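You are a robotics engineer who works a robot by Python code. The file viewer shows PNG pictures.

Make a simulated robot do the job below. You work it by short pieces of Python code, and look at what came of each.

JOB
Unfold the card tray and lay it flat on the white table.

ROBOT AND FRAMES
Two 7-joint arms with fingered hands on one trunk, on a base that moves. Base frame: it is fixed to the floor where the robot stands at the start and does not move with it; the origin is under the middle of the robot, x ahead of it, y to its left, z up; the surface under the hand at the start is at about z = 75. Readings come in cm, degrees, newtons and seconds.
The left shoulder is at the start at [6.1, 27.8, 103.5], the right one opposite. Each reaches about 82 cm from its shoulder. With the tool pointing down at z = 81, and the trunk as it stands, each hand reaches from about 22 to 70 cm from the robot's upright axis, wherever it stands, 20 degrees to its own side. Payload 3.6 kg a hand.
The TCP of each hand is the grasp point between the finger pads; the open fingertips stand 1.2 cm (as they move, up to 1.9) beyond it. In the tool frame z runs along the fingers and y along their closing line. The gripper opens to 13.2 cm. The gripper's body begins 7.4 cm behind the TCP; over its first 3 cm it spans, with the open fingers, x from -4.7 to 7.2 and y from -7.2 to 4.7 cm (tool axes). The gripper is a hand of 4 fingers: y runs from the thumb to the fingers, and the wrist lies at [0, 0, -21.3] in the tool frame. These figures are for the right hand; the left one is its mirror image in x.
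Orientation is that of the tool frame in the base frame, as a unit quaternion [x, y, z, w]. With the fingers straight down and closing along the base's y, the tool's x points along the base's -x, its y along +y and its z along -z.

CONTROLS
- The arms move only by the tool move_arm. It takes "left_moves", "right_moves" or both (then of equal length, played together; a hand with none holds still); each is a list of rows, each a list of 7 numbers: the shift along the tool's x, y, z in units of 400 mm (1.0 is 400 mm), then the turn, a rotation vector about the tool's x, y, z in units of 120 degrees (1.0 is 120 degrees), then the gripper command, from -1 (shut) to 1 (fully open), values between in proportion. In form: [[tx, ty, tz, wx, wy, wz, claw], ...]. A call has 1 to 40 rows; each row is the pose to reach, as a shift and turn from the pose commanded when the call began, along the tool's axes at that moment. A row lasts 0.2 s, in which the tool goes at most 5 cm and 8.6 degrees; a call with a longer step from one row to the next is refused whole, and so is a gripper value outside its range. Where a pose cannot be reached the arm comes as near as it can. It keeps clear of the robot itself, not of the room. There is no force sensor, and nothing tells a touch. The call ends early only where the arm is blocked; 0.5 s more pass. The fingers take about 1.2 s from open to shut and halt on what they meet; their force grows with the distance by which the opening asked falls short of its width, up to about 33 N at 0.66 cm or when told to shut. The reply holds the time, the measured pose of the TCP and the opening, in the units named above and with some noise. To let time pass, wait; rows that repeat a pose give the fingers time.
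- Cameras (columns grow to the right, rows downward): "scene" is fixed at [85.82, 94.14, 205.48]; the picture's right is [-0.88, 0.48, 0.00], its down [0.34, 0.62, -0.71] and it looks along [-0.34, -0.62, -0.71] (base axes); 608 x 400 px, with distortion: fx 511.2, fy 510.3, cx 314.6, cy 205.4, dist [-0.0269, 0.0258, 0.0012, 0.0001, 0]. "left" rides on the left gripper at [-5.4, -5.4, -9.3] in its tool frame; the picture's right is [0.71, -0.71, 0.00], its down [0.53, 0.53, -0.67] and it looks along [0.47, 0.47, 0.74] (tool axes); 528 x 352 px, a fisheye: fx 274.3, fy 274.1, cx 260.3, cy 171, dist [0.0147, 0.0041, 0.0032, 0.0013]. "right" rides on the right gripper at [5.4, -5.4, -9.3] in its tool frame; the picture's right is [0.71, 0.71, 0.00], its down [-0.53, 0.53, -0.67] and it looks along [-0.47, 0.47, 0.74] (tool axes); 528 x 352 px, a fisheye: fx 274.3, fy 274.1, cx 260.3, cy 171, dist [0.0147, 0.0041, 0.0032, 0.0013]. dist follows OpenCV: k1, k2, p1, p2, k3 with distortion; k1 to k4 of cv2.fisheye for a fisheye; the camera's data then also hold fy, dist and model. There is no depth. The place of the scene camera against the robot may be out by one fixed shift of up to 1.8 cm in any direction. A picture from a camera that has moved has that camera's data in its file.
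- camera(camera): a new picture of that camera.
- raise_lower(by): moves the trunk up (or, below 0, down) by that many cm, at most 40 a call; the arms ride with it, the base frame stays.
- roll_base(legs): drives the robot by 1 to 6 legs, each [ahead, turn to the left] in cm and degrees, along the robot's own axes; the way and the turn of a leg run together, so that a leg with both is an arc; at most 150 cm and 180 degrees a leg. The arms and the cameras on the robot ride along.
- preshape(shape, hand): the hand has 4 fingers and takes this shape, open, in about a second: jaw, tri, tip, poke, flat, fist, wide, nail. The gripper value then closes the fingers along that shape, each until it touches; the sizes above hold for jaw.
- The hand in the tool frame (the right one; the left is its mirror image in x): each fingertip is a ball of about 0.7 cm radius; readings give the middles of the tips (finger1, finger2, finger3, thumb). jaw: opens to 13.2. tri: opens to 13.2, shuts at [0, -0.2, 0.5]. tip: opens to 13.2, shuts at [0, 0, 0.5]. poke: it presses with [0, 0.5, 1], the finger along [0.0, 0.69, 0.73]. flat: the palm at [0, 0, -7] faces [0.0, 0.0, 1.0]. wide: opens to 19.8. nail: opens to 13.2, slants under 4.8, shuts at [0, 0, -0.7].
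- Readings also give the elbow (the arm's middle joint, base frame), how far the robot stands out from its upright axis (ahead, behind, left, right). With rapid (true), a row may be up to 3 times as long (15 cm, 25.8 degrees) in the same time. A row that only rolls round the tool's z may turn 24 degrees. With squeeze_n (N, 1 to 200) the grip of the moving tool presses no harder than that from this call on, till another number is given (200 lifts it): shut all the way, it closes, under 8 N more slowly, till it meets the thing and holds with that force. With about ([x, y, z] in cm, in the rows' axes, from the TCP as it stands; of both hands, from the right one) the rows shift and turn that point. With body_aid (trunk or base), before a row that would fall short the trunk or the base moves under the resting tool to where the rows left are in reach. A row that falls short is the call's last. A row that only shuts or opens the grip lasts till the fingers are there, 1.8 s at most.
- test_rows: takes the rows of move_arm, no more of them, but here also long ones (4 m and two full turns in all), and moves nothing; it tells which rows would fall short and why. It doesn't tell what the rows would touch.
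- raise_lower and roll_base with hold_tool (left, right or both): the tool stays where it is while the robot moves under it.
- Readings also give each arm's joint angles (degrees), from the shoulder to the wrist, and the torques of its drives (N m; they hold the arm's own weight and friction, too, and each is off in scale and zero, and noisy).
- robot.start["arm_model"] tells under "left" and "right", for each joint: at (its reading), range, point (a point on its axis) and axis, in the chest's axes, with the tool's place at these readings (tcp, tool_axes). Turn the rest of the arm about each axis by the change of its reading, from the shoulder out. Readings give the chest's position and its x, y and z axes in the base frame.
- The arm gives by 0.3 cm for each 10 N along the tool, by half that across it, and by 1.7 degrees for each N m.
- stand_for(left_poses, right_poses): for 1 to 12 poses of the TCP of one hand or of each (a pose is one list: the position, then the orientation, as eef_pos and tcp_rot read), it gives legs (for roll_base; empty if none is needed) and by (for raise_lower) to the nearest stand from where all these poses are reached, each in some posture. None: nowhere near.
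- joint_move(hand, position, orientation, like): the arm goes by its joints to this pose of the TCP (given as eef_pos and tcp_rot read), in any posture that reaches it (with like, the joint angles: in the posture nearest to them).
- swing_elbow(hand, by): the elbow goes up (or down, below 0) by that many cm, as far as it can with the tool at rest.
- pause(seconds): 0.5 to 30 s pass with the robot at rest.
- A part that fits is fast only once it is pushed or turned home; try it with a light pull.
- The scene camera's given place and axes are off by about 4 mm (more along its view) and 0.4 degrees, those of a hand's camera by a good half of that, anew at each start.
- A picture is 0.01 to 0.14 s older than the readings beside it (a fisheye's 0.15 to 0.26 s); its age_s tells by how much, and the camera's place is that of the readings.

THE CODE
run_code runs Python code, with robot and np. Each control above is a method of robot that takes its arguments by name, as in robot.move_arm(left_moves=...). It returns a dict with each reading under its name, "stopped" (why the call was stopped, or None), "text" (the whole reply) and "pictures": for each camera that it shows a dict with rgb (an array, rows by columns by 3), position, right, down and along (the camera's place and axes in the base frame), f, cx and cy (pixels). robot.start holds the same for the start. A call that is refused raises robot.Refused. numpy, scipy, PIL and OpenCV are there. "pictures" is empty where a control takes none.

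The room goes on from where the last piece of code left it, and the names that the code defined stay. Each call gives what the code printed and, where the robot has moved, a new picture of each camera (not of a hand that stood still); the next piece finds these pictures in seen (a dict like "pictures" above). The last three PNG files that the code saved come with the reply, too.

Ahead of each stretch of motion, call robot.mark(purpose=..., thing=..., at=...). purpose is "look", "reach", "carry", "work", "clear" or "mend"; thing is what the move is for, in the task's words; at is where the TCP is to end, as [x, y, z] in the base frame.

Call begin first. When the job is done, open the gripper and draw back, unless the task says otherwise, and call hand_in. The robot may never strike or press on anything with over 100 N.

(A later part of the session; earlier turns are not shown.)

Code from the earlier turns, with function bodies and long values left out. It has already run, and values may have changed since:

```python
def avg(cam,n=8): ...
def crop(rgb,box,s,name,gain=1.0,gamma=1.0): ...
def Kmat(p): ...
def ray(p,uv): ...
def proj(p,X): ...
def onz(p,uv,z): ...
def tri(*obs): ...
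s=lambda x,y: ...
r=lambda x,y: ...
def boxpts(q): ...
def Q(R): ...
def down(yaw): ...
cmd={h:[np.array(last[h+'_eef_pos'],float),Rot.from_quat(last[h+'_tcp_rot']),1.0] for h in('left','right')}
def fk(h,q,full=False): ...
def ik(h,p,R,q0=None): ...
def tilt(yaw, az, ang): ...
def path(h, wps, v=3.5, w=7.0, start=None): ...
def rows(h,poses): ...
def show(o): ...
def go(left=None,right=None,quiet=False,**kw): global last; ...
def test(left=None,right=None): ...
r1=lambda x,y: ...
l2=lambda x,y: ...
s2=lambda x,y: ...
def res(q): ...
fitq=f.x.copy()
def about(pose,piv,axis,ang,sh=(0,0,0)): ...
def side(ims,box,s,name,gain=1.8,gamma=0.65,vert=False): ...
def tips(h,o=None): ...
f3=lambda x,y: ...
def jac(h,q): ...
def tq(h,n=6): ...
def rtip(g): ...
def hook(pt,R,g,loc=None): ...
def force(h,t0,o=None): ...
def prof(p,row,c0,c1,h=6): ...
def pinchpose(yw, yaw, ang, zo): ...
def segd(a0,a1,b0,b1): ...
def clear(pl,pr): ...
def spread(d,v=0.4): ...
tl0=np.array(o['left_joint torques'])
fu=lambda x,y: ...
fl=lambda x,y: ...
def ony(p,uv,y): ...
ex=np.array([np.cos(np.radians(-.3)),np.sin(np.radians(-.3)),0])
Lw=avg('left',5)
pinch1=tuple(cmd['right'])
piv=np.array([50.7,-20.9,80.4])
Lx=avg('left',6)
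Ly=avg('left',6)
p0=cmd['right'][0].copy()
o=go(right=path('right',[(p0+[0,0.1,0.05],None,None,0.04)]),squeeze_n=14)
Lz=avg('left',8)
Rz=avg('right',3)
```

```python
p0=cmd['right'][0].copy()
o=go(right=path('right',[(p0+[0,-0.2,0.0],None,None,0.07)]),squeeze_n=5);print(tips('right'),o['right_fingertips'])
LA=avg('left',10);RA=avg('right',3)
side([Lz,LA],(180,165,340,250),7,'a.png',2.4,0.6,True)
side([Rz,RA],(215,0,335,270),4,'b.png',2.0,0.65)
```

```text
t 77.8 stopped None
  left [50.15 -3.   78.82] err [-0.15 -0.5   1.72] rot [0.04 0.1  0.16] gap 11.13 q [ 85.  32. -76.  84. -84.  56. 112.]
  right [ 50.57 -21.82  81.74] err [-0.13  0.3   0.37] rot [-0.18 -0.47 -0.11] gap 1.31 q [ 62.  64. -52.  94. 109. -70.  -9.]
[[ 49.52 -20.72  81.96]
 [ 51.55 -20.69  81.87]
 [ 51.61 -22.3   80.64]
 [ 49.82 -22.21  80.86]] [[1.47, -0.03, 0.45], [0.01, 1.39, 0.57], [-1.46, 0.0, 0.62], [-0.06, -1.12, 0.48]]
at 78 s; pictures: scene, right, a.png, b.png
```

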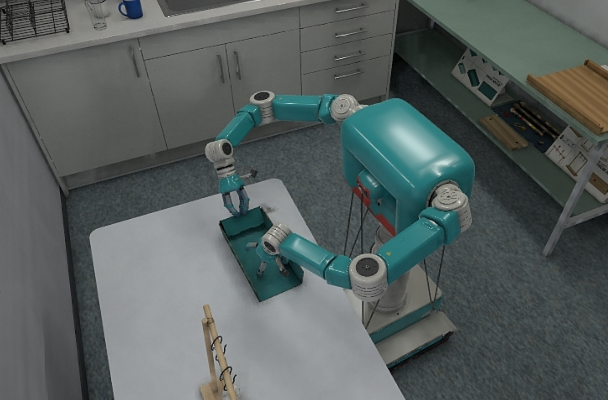

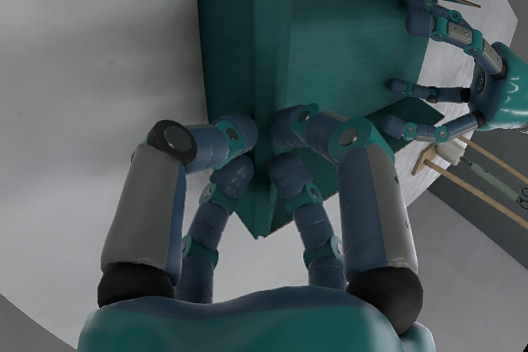

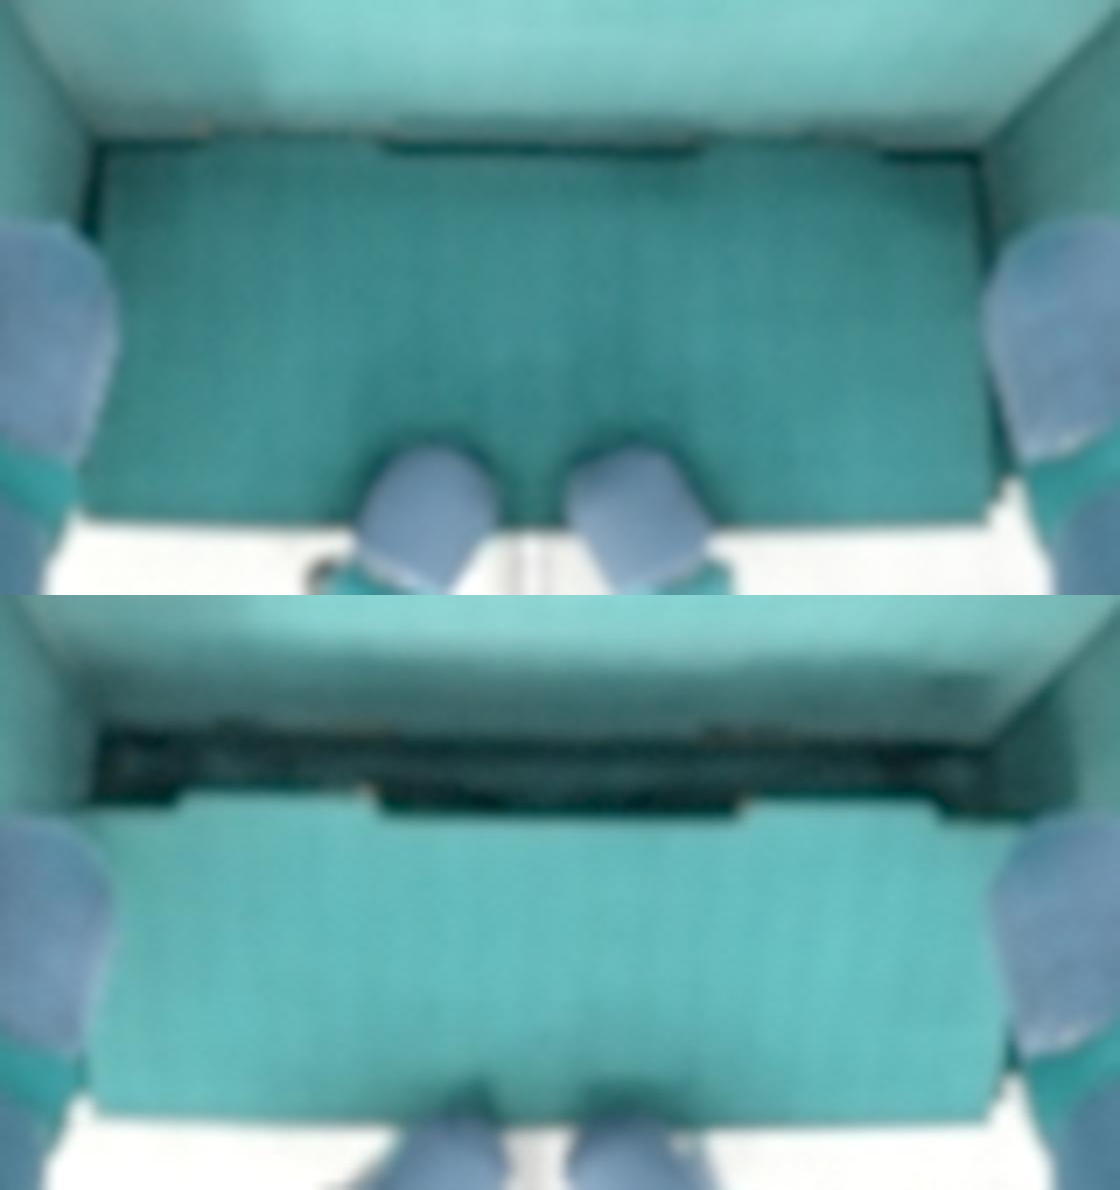

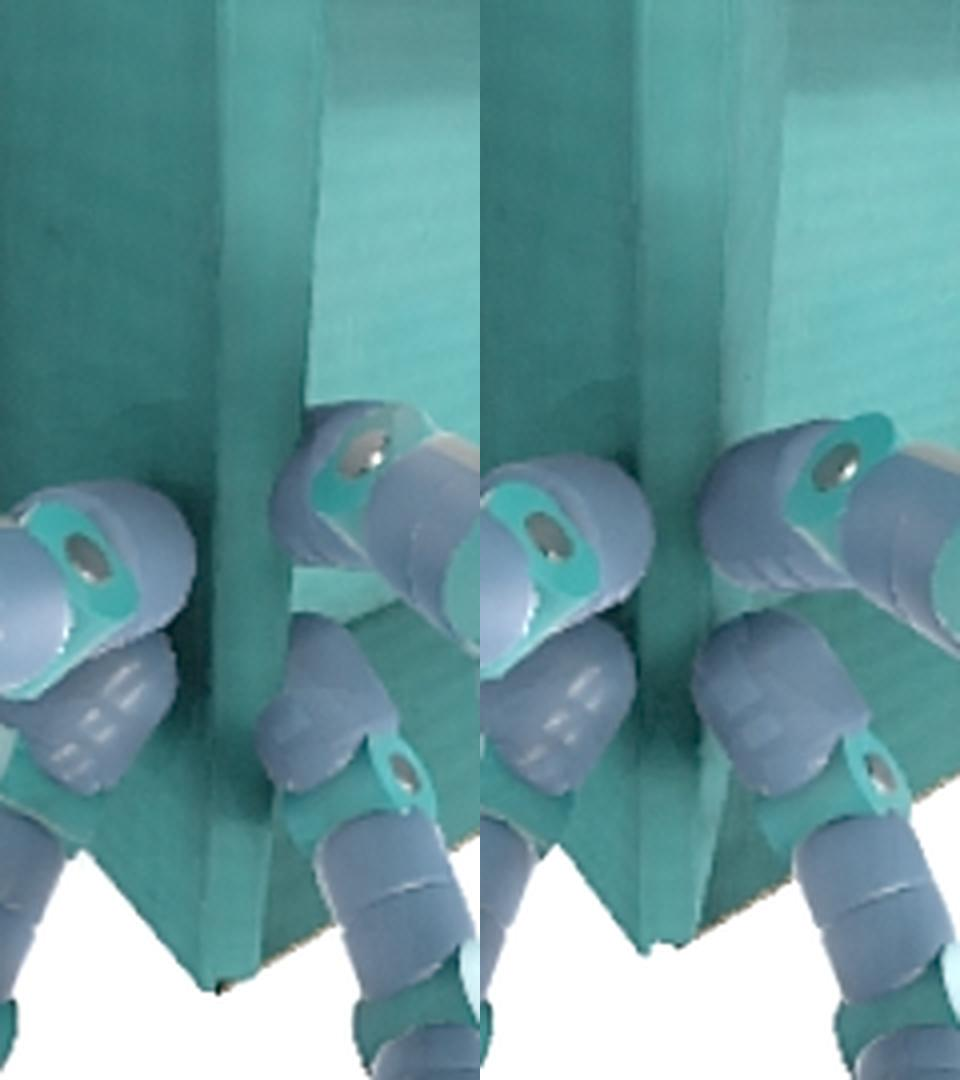

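```python
SA=avg('scene',8);SA['position']=SA['position']-fitq[7:10]
crop(SA['rgb'],(210,195,290,260),13,'a.png',1.7,0.75)
fl=lambda x,y:(180+x/7-.5,165+(y-595)/7-.5)
for y in(-17.5,-17,-16.5,-16):print(y,[ony(LA,fl(*uv),y) for uv in [(178,797),(378,793),(745,800),(938,803),(560,818)]])
print('slots',[onz(LA,fl(*uv),75.1) for uv in [(215,735),(395,738),(700,738),(880,742)]])
print([onz(RA,(215+(x-480)/4,y/4),81.1) for x,y in[(637,100),(730,100),(648,955),(690,945)]])
for y,z,t in[(-15,77,-15),(-15,83,-15),(-22,86,-10),(-30,80,-5),(-31,76.5,-5)]:
    print(ik('right',np.array([50.7,y,z]),tilt(-180,90,t),[85,40,-70,90,82,-98,150]))
```

```text
-17.5 [array([ 45.47, -17.5 ,  76.69]), array([ 48.26, -17.5 ,  76.58]), array([ 53.36, -17.5 ,  76.61]), array([ 56.12, -17.5 ,  76.64]), array([ 50.78, -17.5 ,  76.89])]
-17 [array([ 45.55, -17.  ,  76.81]), array([ 48.29, -17.  ,  76.7 ]), array([ 53.29, -17.  ,  76.73]), array([ 55.99, -17.  ,  76.76]), array([ 50.76, -17.  ,  77.01])]
-16.5 [array([ 45.64, -16.5 ,  76.93]), array([ 48.32, -16.5 ,  76.82]), array([ 53.22, -16.5 ,  76.85]), array([ 55.87, -16.5 ,  76.88]), array([ 50.75, -16.5 ,  77.13])]
-16 [array([ 45.72, -16.  ,  77.06]), array([ 48.35, -16.  ,  76.95]), array([ 53.15, -16.  ,  76.98]), array([ 55.75, -16.  ,  77.  ]), array([ 50.73, -16.  ,  77.24])]
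slots [array([ 45.57, -19.97,  75.1 ]), array([ 48.35, -19.95,  75.1 ]), array([ 52.99, -19.7 ,  75.1 ]), array([ 55.81, -19.83,  75.1 ])]
[array([ 45.18, -21.76,  81.1 ]), array([ 45.31, -20.69,  81.1 ]), array([ 58.27, -21.78,  81.1 ]), array([ 58.75, -20.9 ,  81.1 ])]
(array([ 83.76,  34.04, -74.38,  83.66,  78.48, -98.85, 155.87]), np.float64(0.00013416857033184191))
(array([  88.78,   36.16,  -71.39,   85.04,   83.19, -103.92,  155.82]), np.float64(0.00012773874293746604))
(array([  86.41,   49.99,  -66.81,   92.51,   86.88, -102.5 ,  149.68]), np.float64(0.00011836955113213932))
(array([ 75.82,  61.29, -66.56,  95.2 ,  84.93, -91.51, 139.47]), np.float64(0.00031967827675765883))
(array([ 72.67,  61.08, -68.33,  94.19,  82.45, -87.58, 138.21]), np.float64(0.0003443212698315304))
at 78 s; pictures: a.png
```

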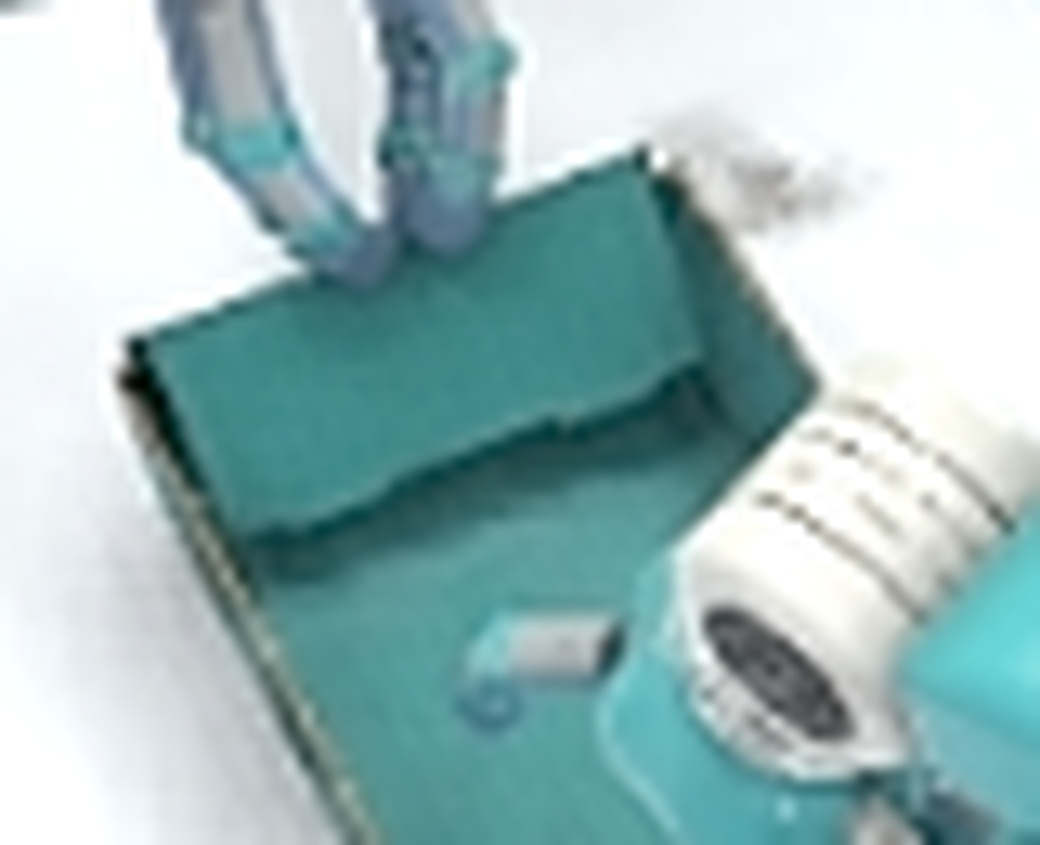

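```python
robot.mark(purpose='reach',thing='free edge of the inner flap of the card tray',at=[50.75,-15,84])
RP=tilt(-180,90,-12);RL=tilt(135,-90,30)
p0=cmd['right'][0].copy()
pR=path('right',[(p0+[0,-0.3,1.0],None,-0.6),(p0+[0,0,4.5],tilt(-65,90,25),-0.6),([50.75,-16,85.5],RP,-0.6)],w=8)
pL=path('left',[([50.3,-3,79.6],None,0.65,1.1),([50.75,0.3,78.9],RL,0.0,0.7),([50.75,0.3,77.9],RL,0.0,0.5),([50.75,0.3,76.8],RL,0.0,0.35)])
print(len(pL),len(pR))
o=go(left=pL,right=pR,squeeze_n=200);print(force('left',tl0))
o=robot.preshape(shape='poke',hand='right');last=o;cmd['right'][2]=1.0;print(o['text'])
```

```text
14 19
t 83.3 stopped None
  left [50.69  0.09 77.96] err [-0.06 -0.21  1.16] rot [ 0.06 -0.56 -0.13] gap 6.68 q [ 83.  36. -75.  85. -82.  57. 106.]
  right [ 50.85 -15.71  85.56] err [0.1  0.29 0.06] rot [-0.17 -0.24 -0.09] gap 2.58 q [  94.   41.  -74.   87.   90. -101.  155.]
[  2.41   0.75 -18.92]
t: 84.9
left_eef_pos: [50.7, 0.08, 77.95]
left_tcp_rot: [0.892, -0.371, 0.101, 0.236]
left_finger_gap: 6.71
left_shape: jaw
left_fingertips: [[-3.87, -0.04, 0.49], [-0.03, 4.0, 0.41], [3.81, 0.0, 0.5], [0.04, -4.0, 0.48]]
left_joint angles: [82.8, 35.8, -74.9, 85.3, -82.3, 57.1, 106.1]
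left_joint torques: [5.42, 4.27, -1.68, -0.29, -0.56, 0.88, -0.08]
left_elbow: [36.31, 35.57, 99.63]
right_eef_pos: [50.83, -15.74, 85.54]
right_tcp_rot: [0.994, -0.001, 0.002, 0.106]
right_finger_gap: 0.02
right_shape: poke
right_fingertips: [[1.8, -0.01, -2.56], [0.03, 1.83, -2.32], [-1.86, -0.03, -2.63], [0.01, 0.32, 0.4]]
right_joint angles: [93.6, 40.8, -73.9, 87.3, 89.6, -100.6, 155.3]
right_joint torques: [14.91, 3.62, 5.73, -0.22, -0.15, 0.02, 0.01]
right_elbow: [36.14, -36.06, 106.58]
trunk travel left (down, up): [-30.0, 37.6]
robot x, y, heading: [0.05, -0.01, 0.2]
stands out: [58.6, 25.9, 42.0, 42.7]
chest position: [1.96, 0.05, 101.98]
chest axes: [[0.9953, 0.0, -0.0972], [0.0001, 1.0, 0.0002], [0.0972, -0.0002, 0.9953]]
at 85 s; pictures: scene, right, left
```

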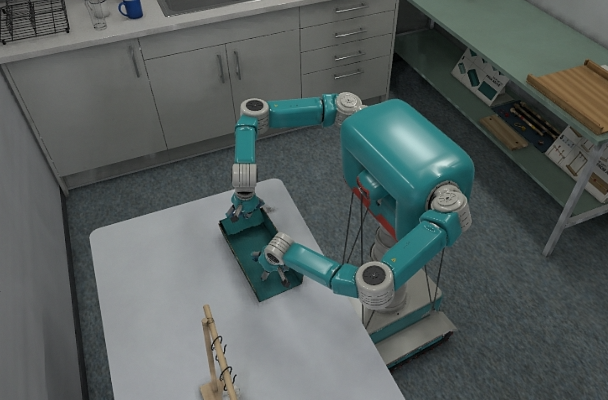

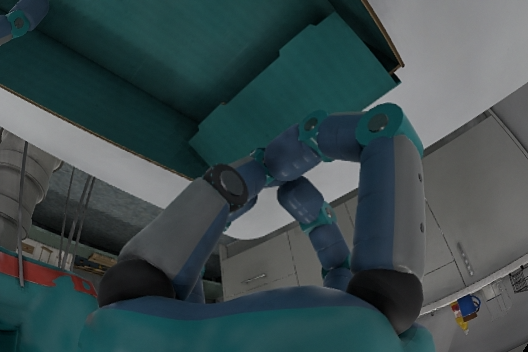

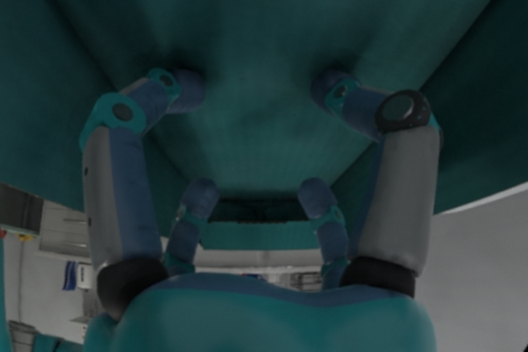

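```python
RB=avg('right',5);LB=avg('left',6)
crop(RB['rgb'],(170,0,420,200),4.5,'a.png',2.0,0.65)
crop(LB['rgb'],(180,180,340,265),7,'b.png',2.4,0.6)
```

```text
at 85 s; pictures: a.png, b.png
```

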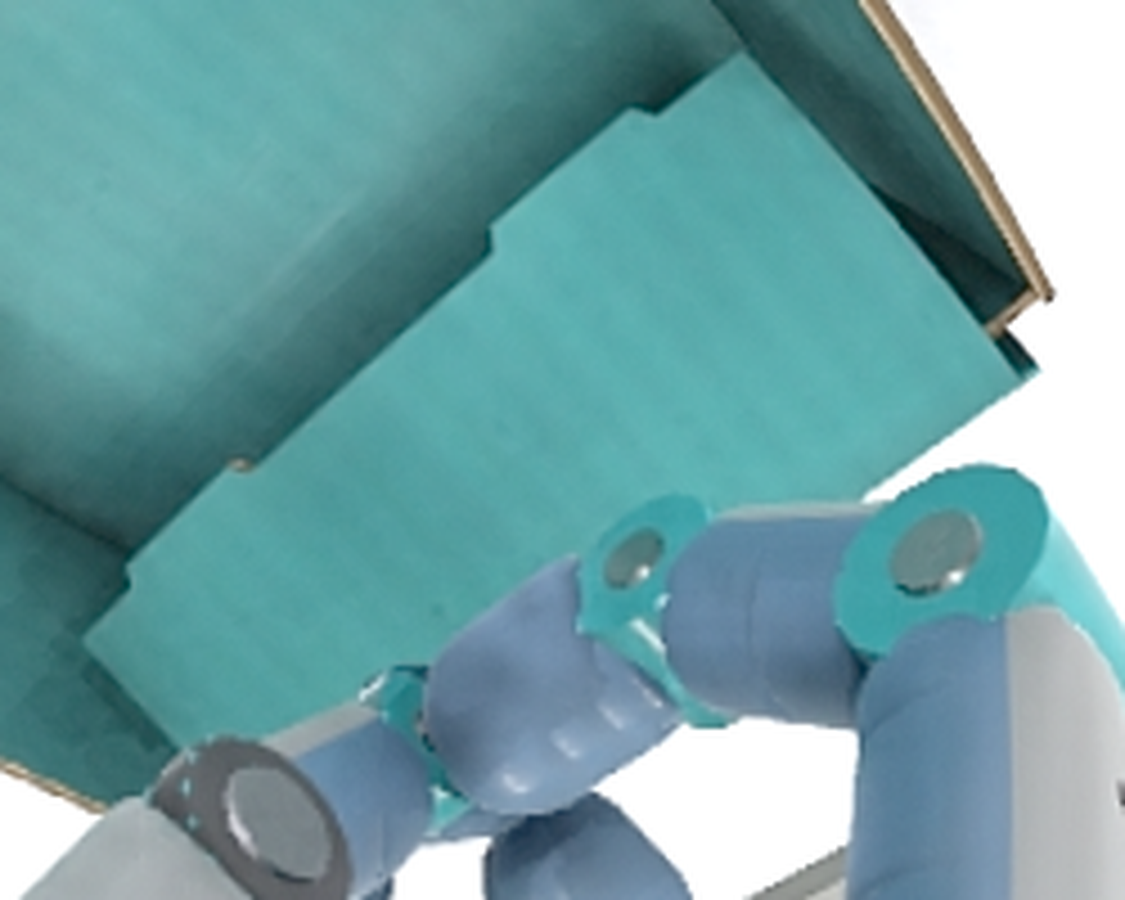

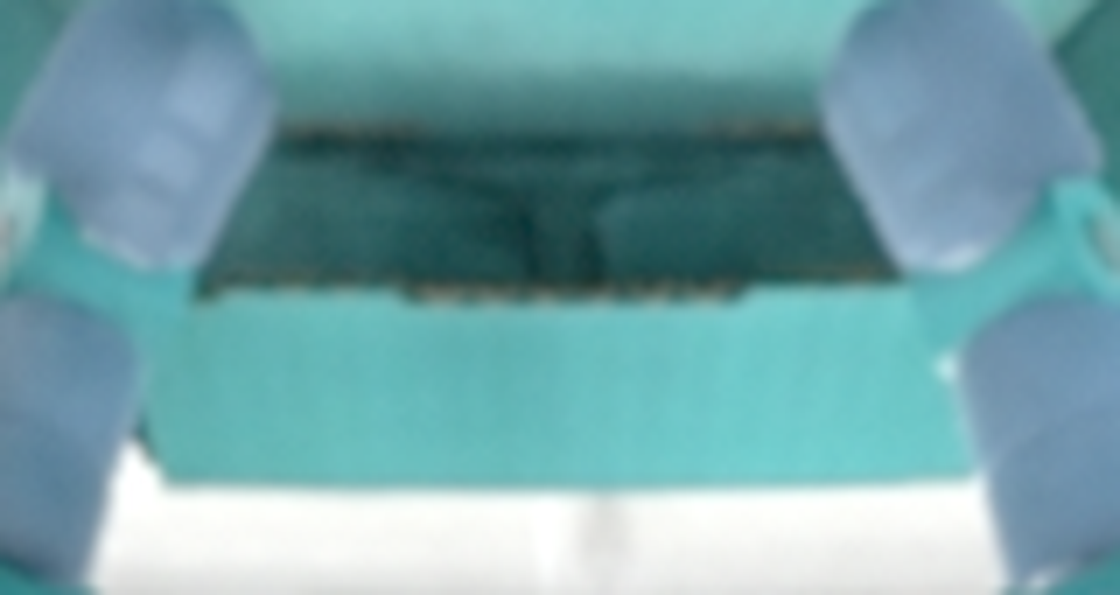

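```python
fr=lambda x,y:(170+x/4.5-.5,y/4.5-.5);fl=lambda x,y:(180+x/7-.5,180+y/7-.5)
print(tri((RB,fr(492,252)),(LB,fl(738,305))),tri((RB,fr(250,472)),(LB,fl(410,305))))
print(tri((RB,fr(1022,378)),(LB,fl(972,480))))
for z in(78.3,78.7,79.1):print(z,onz(RB,fr(745,52),z),onz(RB,fr(84,640),z))
print('side wall end',onz(RB,fr(1052,298),80.9),'outer',onz(RB,fr(1040,370),81.0),'B',onz(RB,fr(1022,378),81.3))
```

```text
(array([ 53.3 , -16.36,  78.72]), [0.0, 0.0]) (array([ 48.55, -16.28,  78.71]), [0.03, 0.03])
(array([ 57.8 , -21.76,  81.2 ]), [0.05, 0.05])
78.3 [ 57.63 -16.76  78.3 ] [ 43.98 -16.5   78.3 ]
78.7 [ 57.59 -16.55  78.7 ] [ 44.29 -16.3   78.7 ]
79.1 [ 57.54 -16.33  79.1 ] [ 44.61 -16.09  79.1 ]
side wall end [ 58.85 -21.15  80.9 ] outer [ 58.16 -22.04  81.  ] B [ 57.83 -21.64  81.3 ]
at 85 s; pictures: none, as the robot has not moved
```

```python
TIP=np.array([0,0.32,0.4]);OFF=np.array([0.0,-0.2,0.0])
def pk(x,y,z,t,v=None,yaw=-180,az=90):
    R=tilt(yaw,az,t);w=(np.array([x,y,z])+OFF-R.apply(TIP),R,-1.0)
    return w+((v,) if v else ())
X=50.9
cmd['right'][2]=-1.0
pA=path('right',[pk(X,-14.9,80,-20,2.2),pk(X,-15.1,77.6,-20,1.3),pk(X,-16,77.2,-20,1.0),pk(X,-17.4,77.25,-20,0.8)])
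arc=[(-17.3,78.4,-20),(-17.25,79.7,-20),(-17.3,81.2,-19),(-17.9,82.5,-17),(-19.6,83.3,-14),(-22,83.4,-10),(-24.4,82.7,-6),(-26.4,81.5,-3),(-27.8,80.4,0),(-29.7,79.1,0),(-31.1,77.4,0),(-31.5,76.15,0)]
pB=path('right',[pk(X,y,z,t,1.3) for y,z,t in arc],start=pA[-1])
test(right=pA+pB)
robot.mark(purpose='reach',thing='free edge of the inner flap of the card tray',at=list(pA[-1][0]))
o=go(right=pA);print(tips('right'))
LC=avg('left',3);crop(LC['rgb'],(180,180,340,275),7,'b.png',2.4,0.6)
```

```text
every row is in reach
right fingertips at the last pose, as now bent (base frame): [[52.7, -31.2, 79.2], [50.9, -33.0, 78.9], [49.1, -31.2, 79.2], [50.9, -31.5, 76.2]]
t 87.0 stopped None
  left [50.71  0.09 77.97] err [-0.04 -0.21  1.17] rot [ 0.02 -0.04 -0.16] gap 6.68 q [ 83.  36. -75.  85. -82.  57. 106.]
  right [ 50.92 -16.83  77.62] err [0.02 0.33 0.1 ] rot [-0.04 -0.32  0.17] gap 0.02 q [ 89.  35. -82.  84.  82. -98. 156.]
[[ 52.79 -15.85  80.17]
 [ 50.97 -17.31  80.92]
 [ 49.01 -15.86  80.18]
 [ 51.   -16.98  77.13]]
at 87 s; pictures: scene, right, b.png
```

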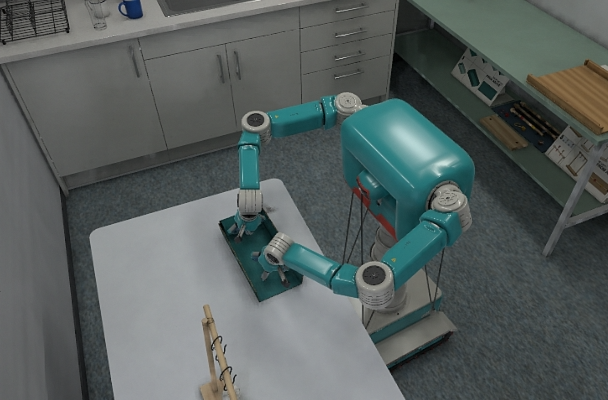

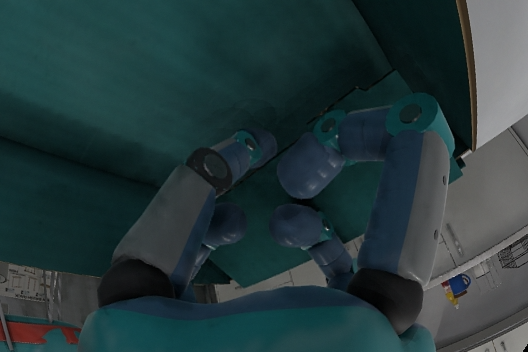

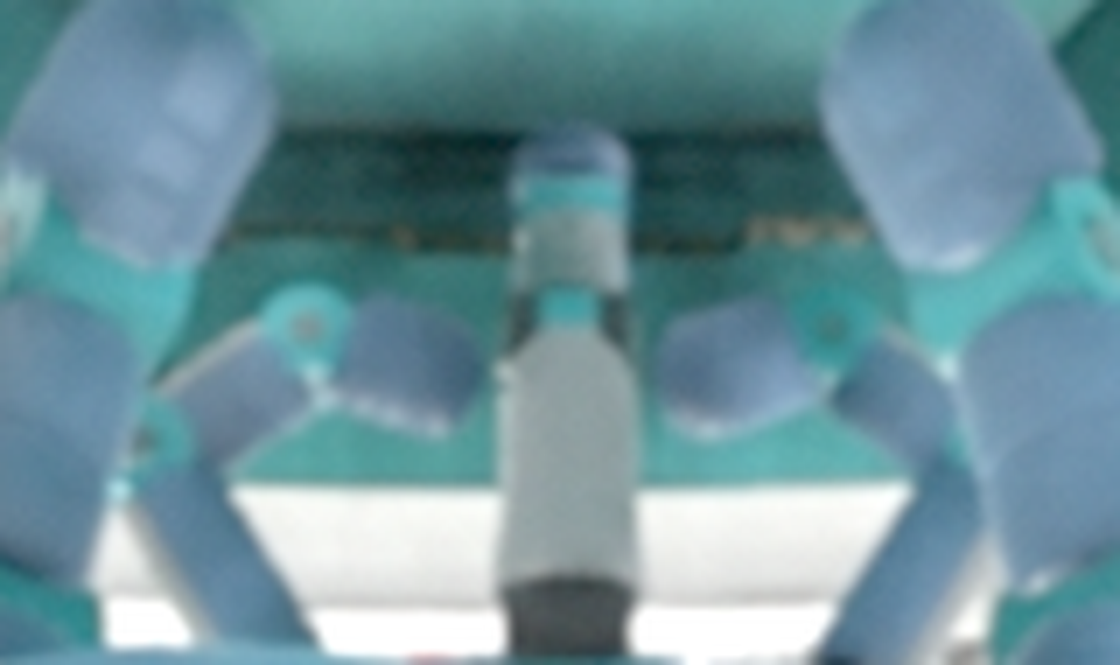

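```python
robot.mark(purpose='work',thing='inner flap and end wall of the card tray, folded out',at=[X,-31.3,76.6])
arc1=[(-17.7,78.4,-21),(-17.8,79.7,-21),(-17.8,81.2,-19),(-18.3,82.4,-17),(-19.8,83.2,-14)]
o=go(right=path('right',[pk(X,y,z,t,1.0) for y,z,t in arc1]));print(tips('right'))
LC=avg('left',3);crop(LC['rgb'],(180,180,340,290),7,'b.png',2.4,0.6)
```

```text
t 89.4 stopped None
  left [50.74  0.11 77.99] err [-0.01 -0.19  1.19] rot [ 0.11 -0.06 -0.04] gap 6.58 q [ 83.  36. -75.  85. -82.  57. 106.]
  right [ 50.92 -19.44  83.41] err [ 0.02  0.15 -0.1 ] rot [-0.01 -0.58 -0.04] gap 0.02 q [  90.   45.  -75.   90.   87. -100.  154.]
[[ 52.78 -18.73  86.06]
 [ 50.86 -20.77  86.54]
 [ 49.   -18.73  86.05]
 [ 50.99 -19.5   82.88]]
at 89 s; pictures: scene, right, b.png
```

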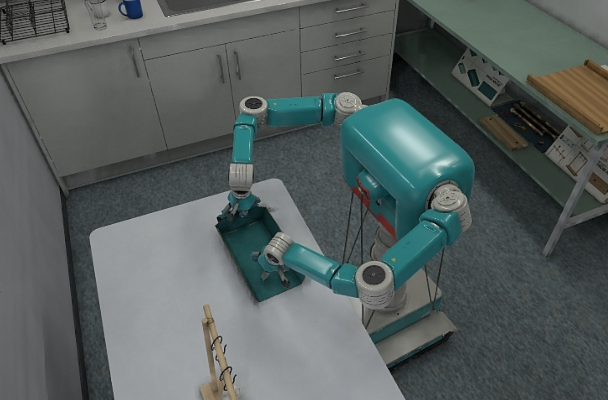

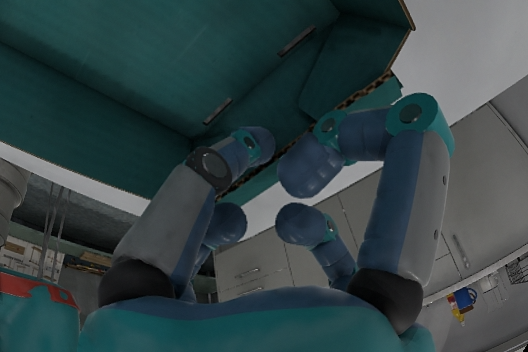

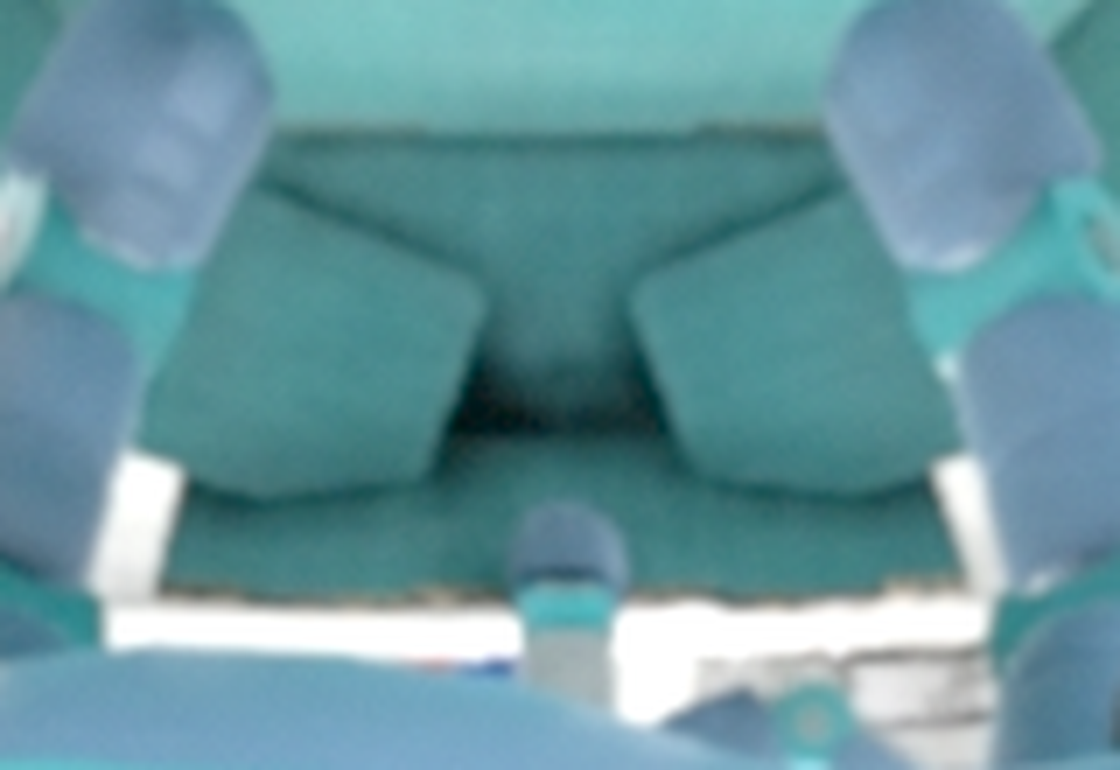

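```python
RC=avg('right',4)
fl=lambda x,y:(180+x/7-.5,180+y/7-.5)
print(tri((RC,(392,71)),(LC,fl(965,583))))
for y in(-22,-23,-24):print(ony(LC,fl(560,435),y))
crop(RC['rgb'],(270,0,430,130),7,'a.png',2.2,0.65)
print(force('right',np.array([14.91, 3.62, 5.73, -0.22, -0.15, 0.02, 0.01])))
```

```text
(array([ 57.49, -20.87,  82.89]), [0.05, 0.05])
[ 50.69 -22.    80.19]
[ 50.69 -23.    80.13]
[ 50.69 -24.    80.07]
[-0.3   0.39  0.61]
at 89 s; pictures: a.png
```

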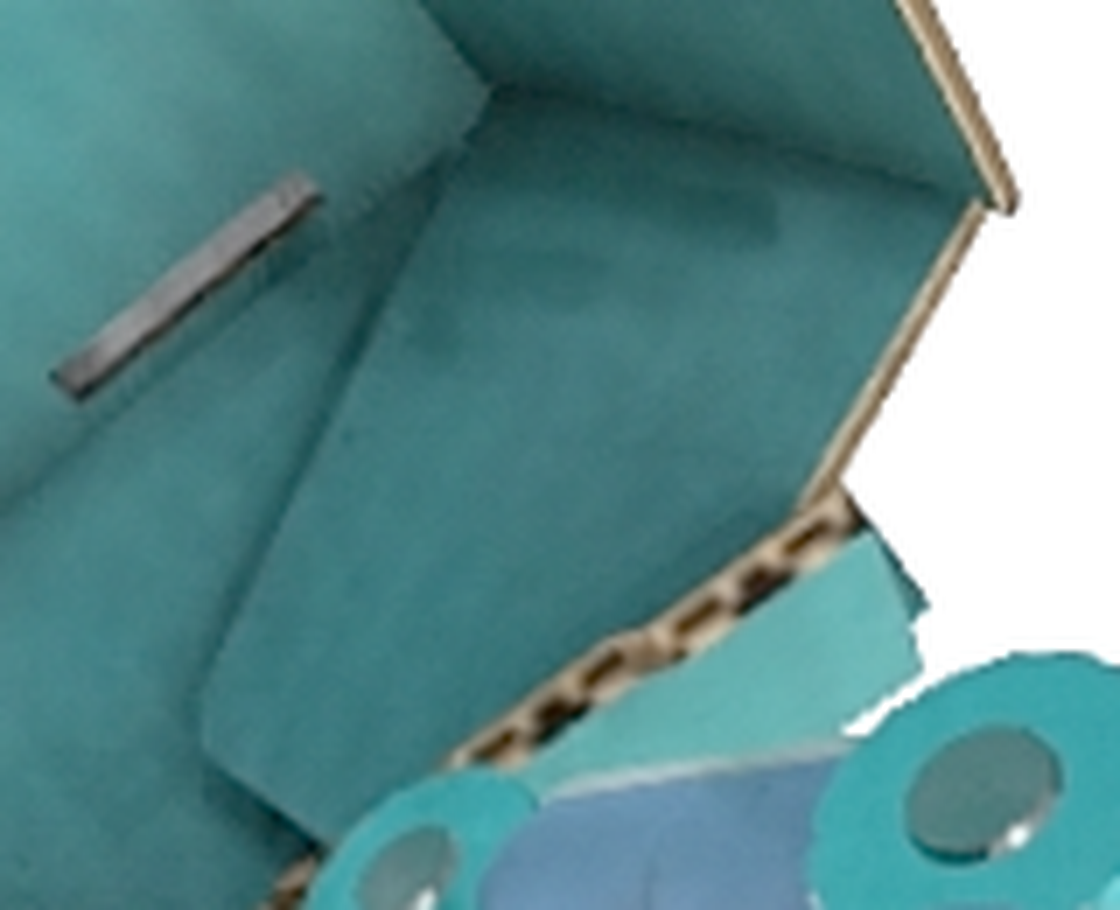

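```python
arc2=[(-19.8,82.1,-14),(-21,81.9,-13),(-22.7,81.8,-11),(-24.6,81.1,-8),(-26.2,80.1,-5),(-28.1,79.9,-2),(-29.9,79.0,0),(-31.1,77.6,0),(-31.7,76.2,0)]
o=go(right=path('right',[pk(X,y,z,t,1.0) for y,z,t in arc2]));print(tips('right'))
LD=avg('left',3);crop(LD['rgb'],(180,170,340,280),7,'b.png',2.4,0.6)
def scene(n=5,box=(190,170,340,320),s=7,name='a.png'):
    S=avg('scene',n);S['position']=S['position']-fitq[7:10];crop(S['rgb'],box,s,name,1.5,0.8);return S
SD=scene()
```

```text
t 93.8 stopped None
  left [50.73  0.1  77.99] err [-0.02 -0.2   1.19] rot [ 0.3  -0.23  0.05] gap 6.55 q [ 83.  36. -75.  85. -82.  57. 106.]
  right [ 50.83 -31.44  76.63] err [-0.07  0.14  0.03] rot [ 0.11 -0.34 -0.11] gap 0.02 q [ 75.  64. -71.  94.  88. -82. 135.]
[[ 52.8  -31.52  79.43]
 [ 50.78 -33.5   79.34]
 [ 48.92 -31.4   79.37]
 [ 50.78 -32.35  76.74]]
at 95 s; pictures: scene, right, b.png, a.png
```

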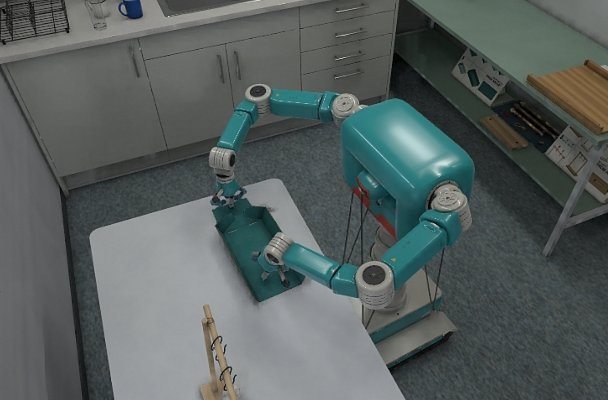

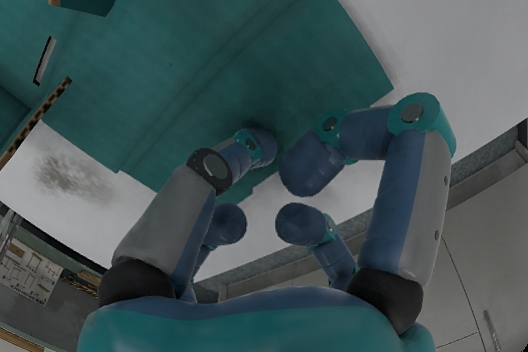

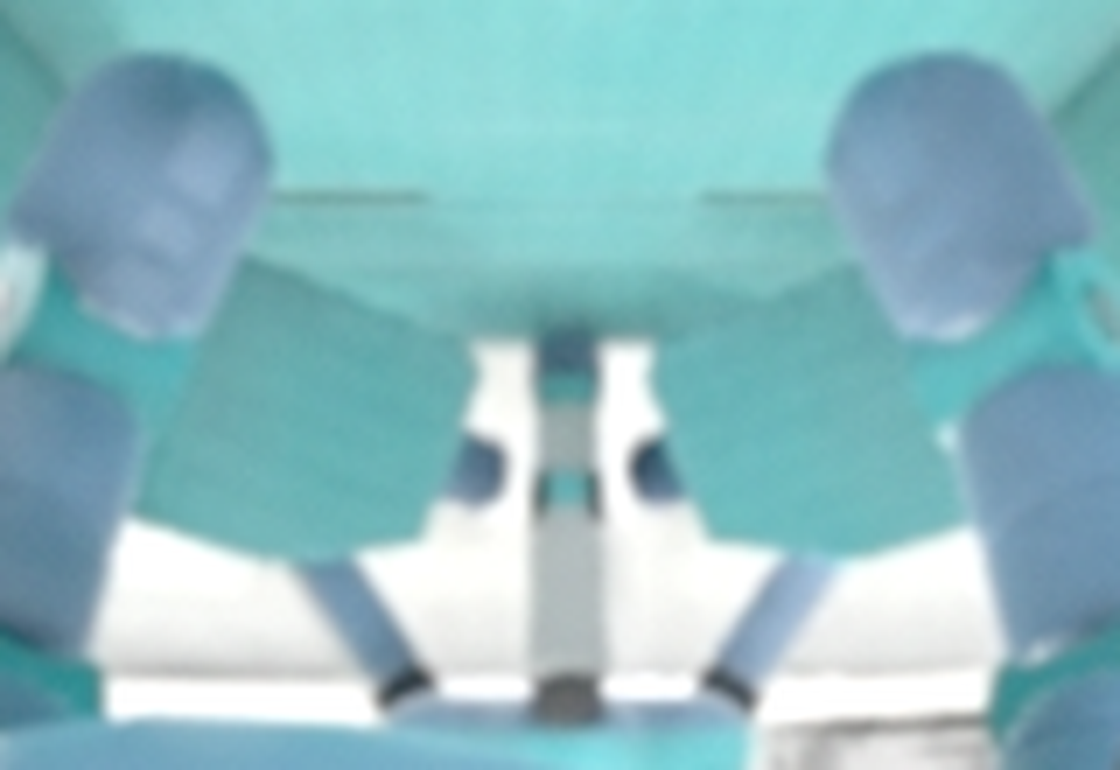

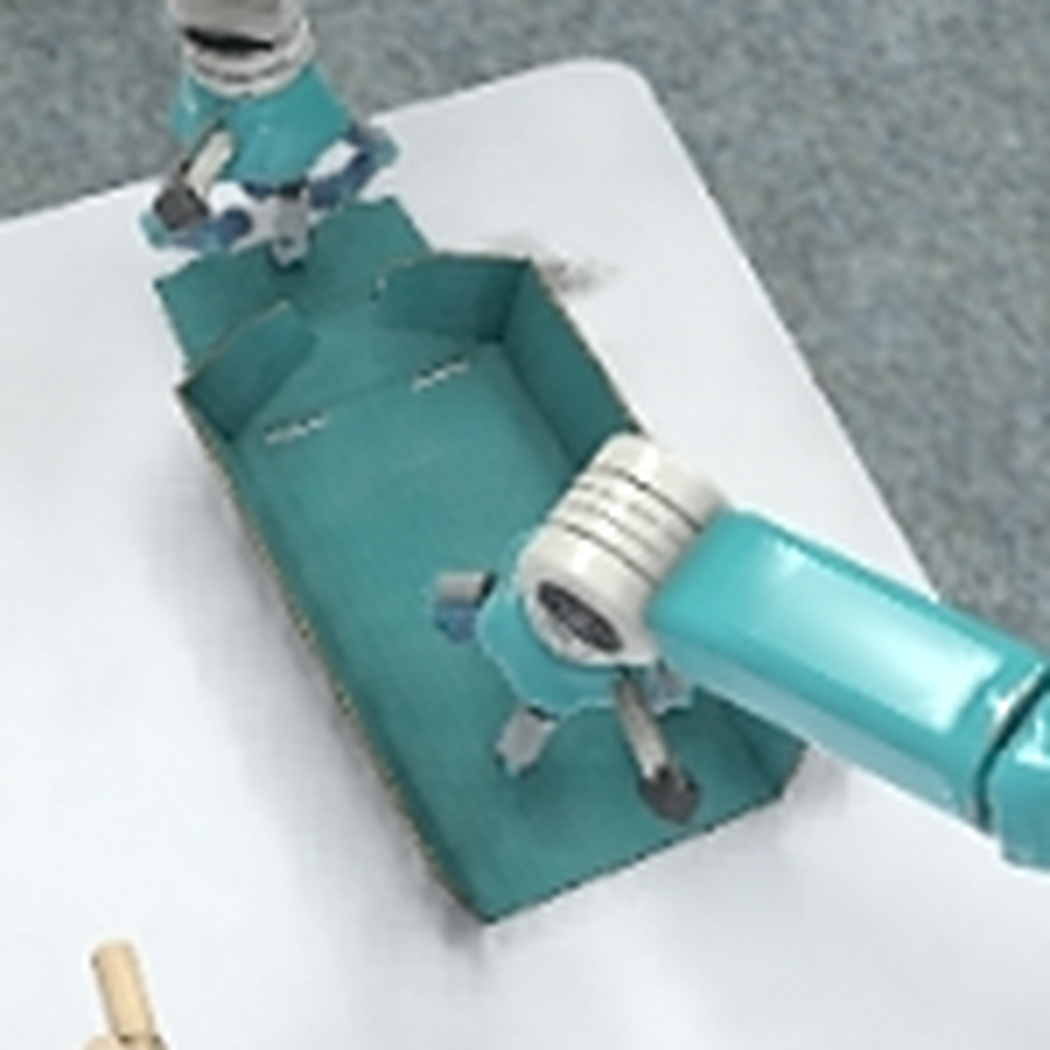

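```python
tr0=np.array(last['right_joint torques'])
o=go(right=path('right',[pk(X,-31.2,75.3,0,0.35)]));print(tips('right'),force('right',tr0))
o=robot.pause(seconds=1.5);last=o
RE_=avg('right',3);crop(RE_['rgb'],(0,0,440,260),2.6,'c.png',1.8,0.7)
robot.mark(purpose='clear',thing='inner flap of the card tray',at=[X,-30,84])
o=go(right=path('right',[pk(X,-31.6,78,0,1.0),pk(X,-31,84,0,2.0)]))
SE=scene();RF=avg('right',4);LF=avg('left',3);crop(RF['rgb'],(0,0,440,260),2.6,'b.png',1.8,0.7)
```

```text
t 95.8 stopped None
  left [50.69  0.13 77.98] err [-0.06 -0.17  1.18] rot [-0.04 -0.18 -0.27] gap 6.64 q [ 83.  36. -75.  85. -82.  57. 105.]
  right [ 50.88 -30.78  76.29] err [-0.02  0.3   0.59] rot [ 0.11 -0.57 -0.  ] gap 0.02 q [ 74.  64. -71.  94.  88. -81. 136.]
[[ 52.84 -30.86  79.1 ]
 [ 50.82 -32.84  79.  ]
 [ 48.96 -30.75  79.02]
 [ 50.92 -31.19  76.02]] [  1.55  -2.95 -10.3 ]
t 99.2 stopped None
  left [50.69  0.12 78.  ] err [-0.06 -0.18  1.2 ] rot [ 0.12 -0.08 -0.14] gap 6.62 q [ 83.  36. -75.  85. -82.  58. 105.]
  right [ 50.85 -30.7   84.52] err [-0.05  0.18  0.12] rot [ 0.   -0.23 -0.  ] gap 0.02 q [ 82.  67. -68.  95.  94. -89. 136.]
at 99 s; pictures: scene, right, c.png, a.png, b.png
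```

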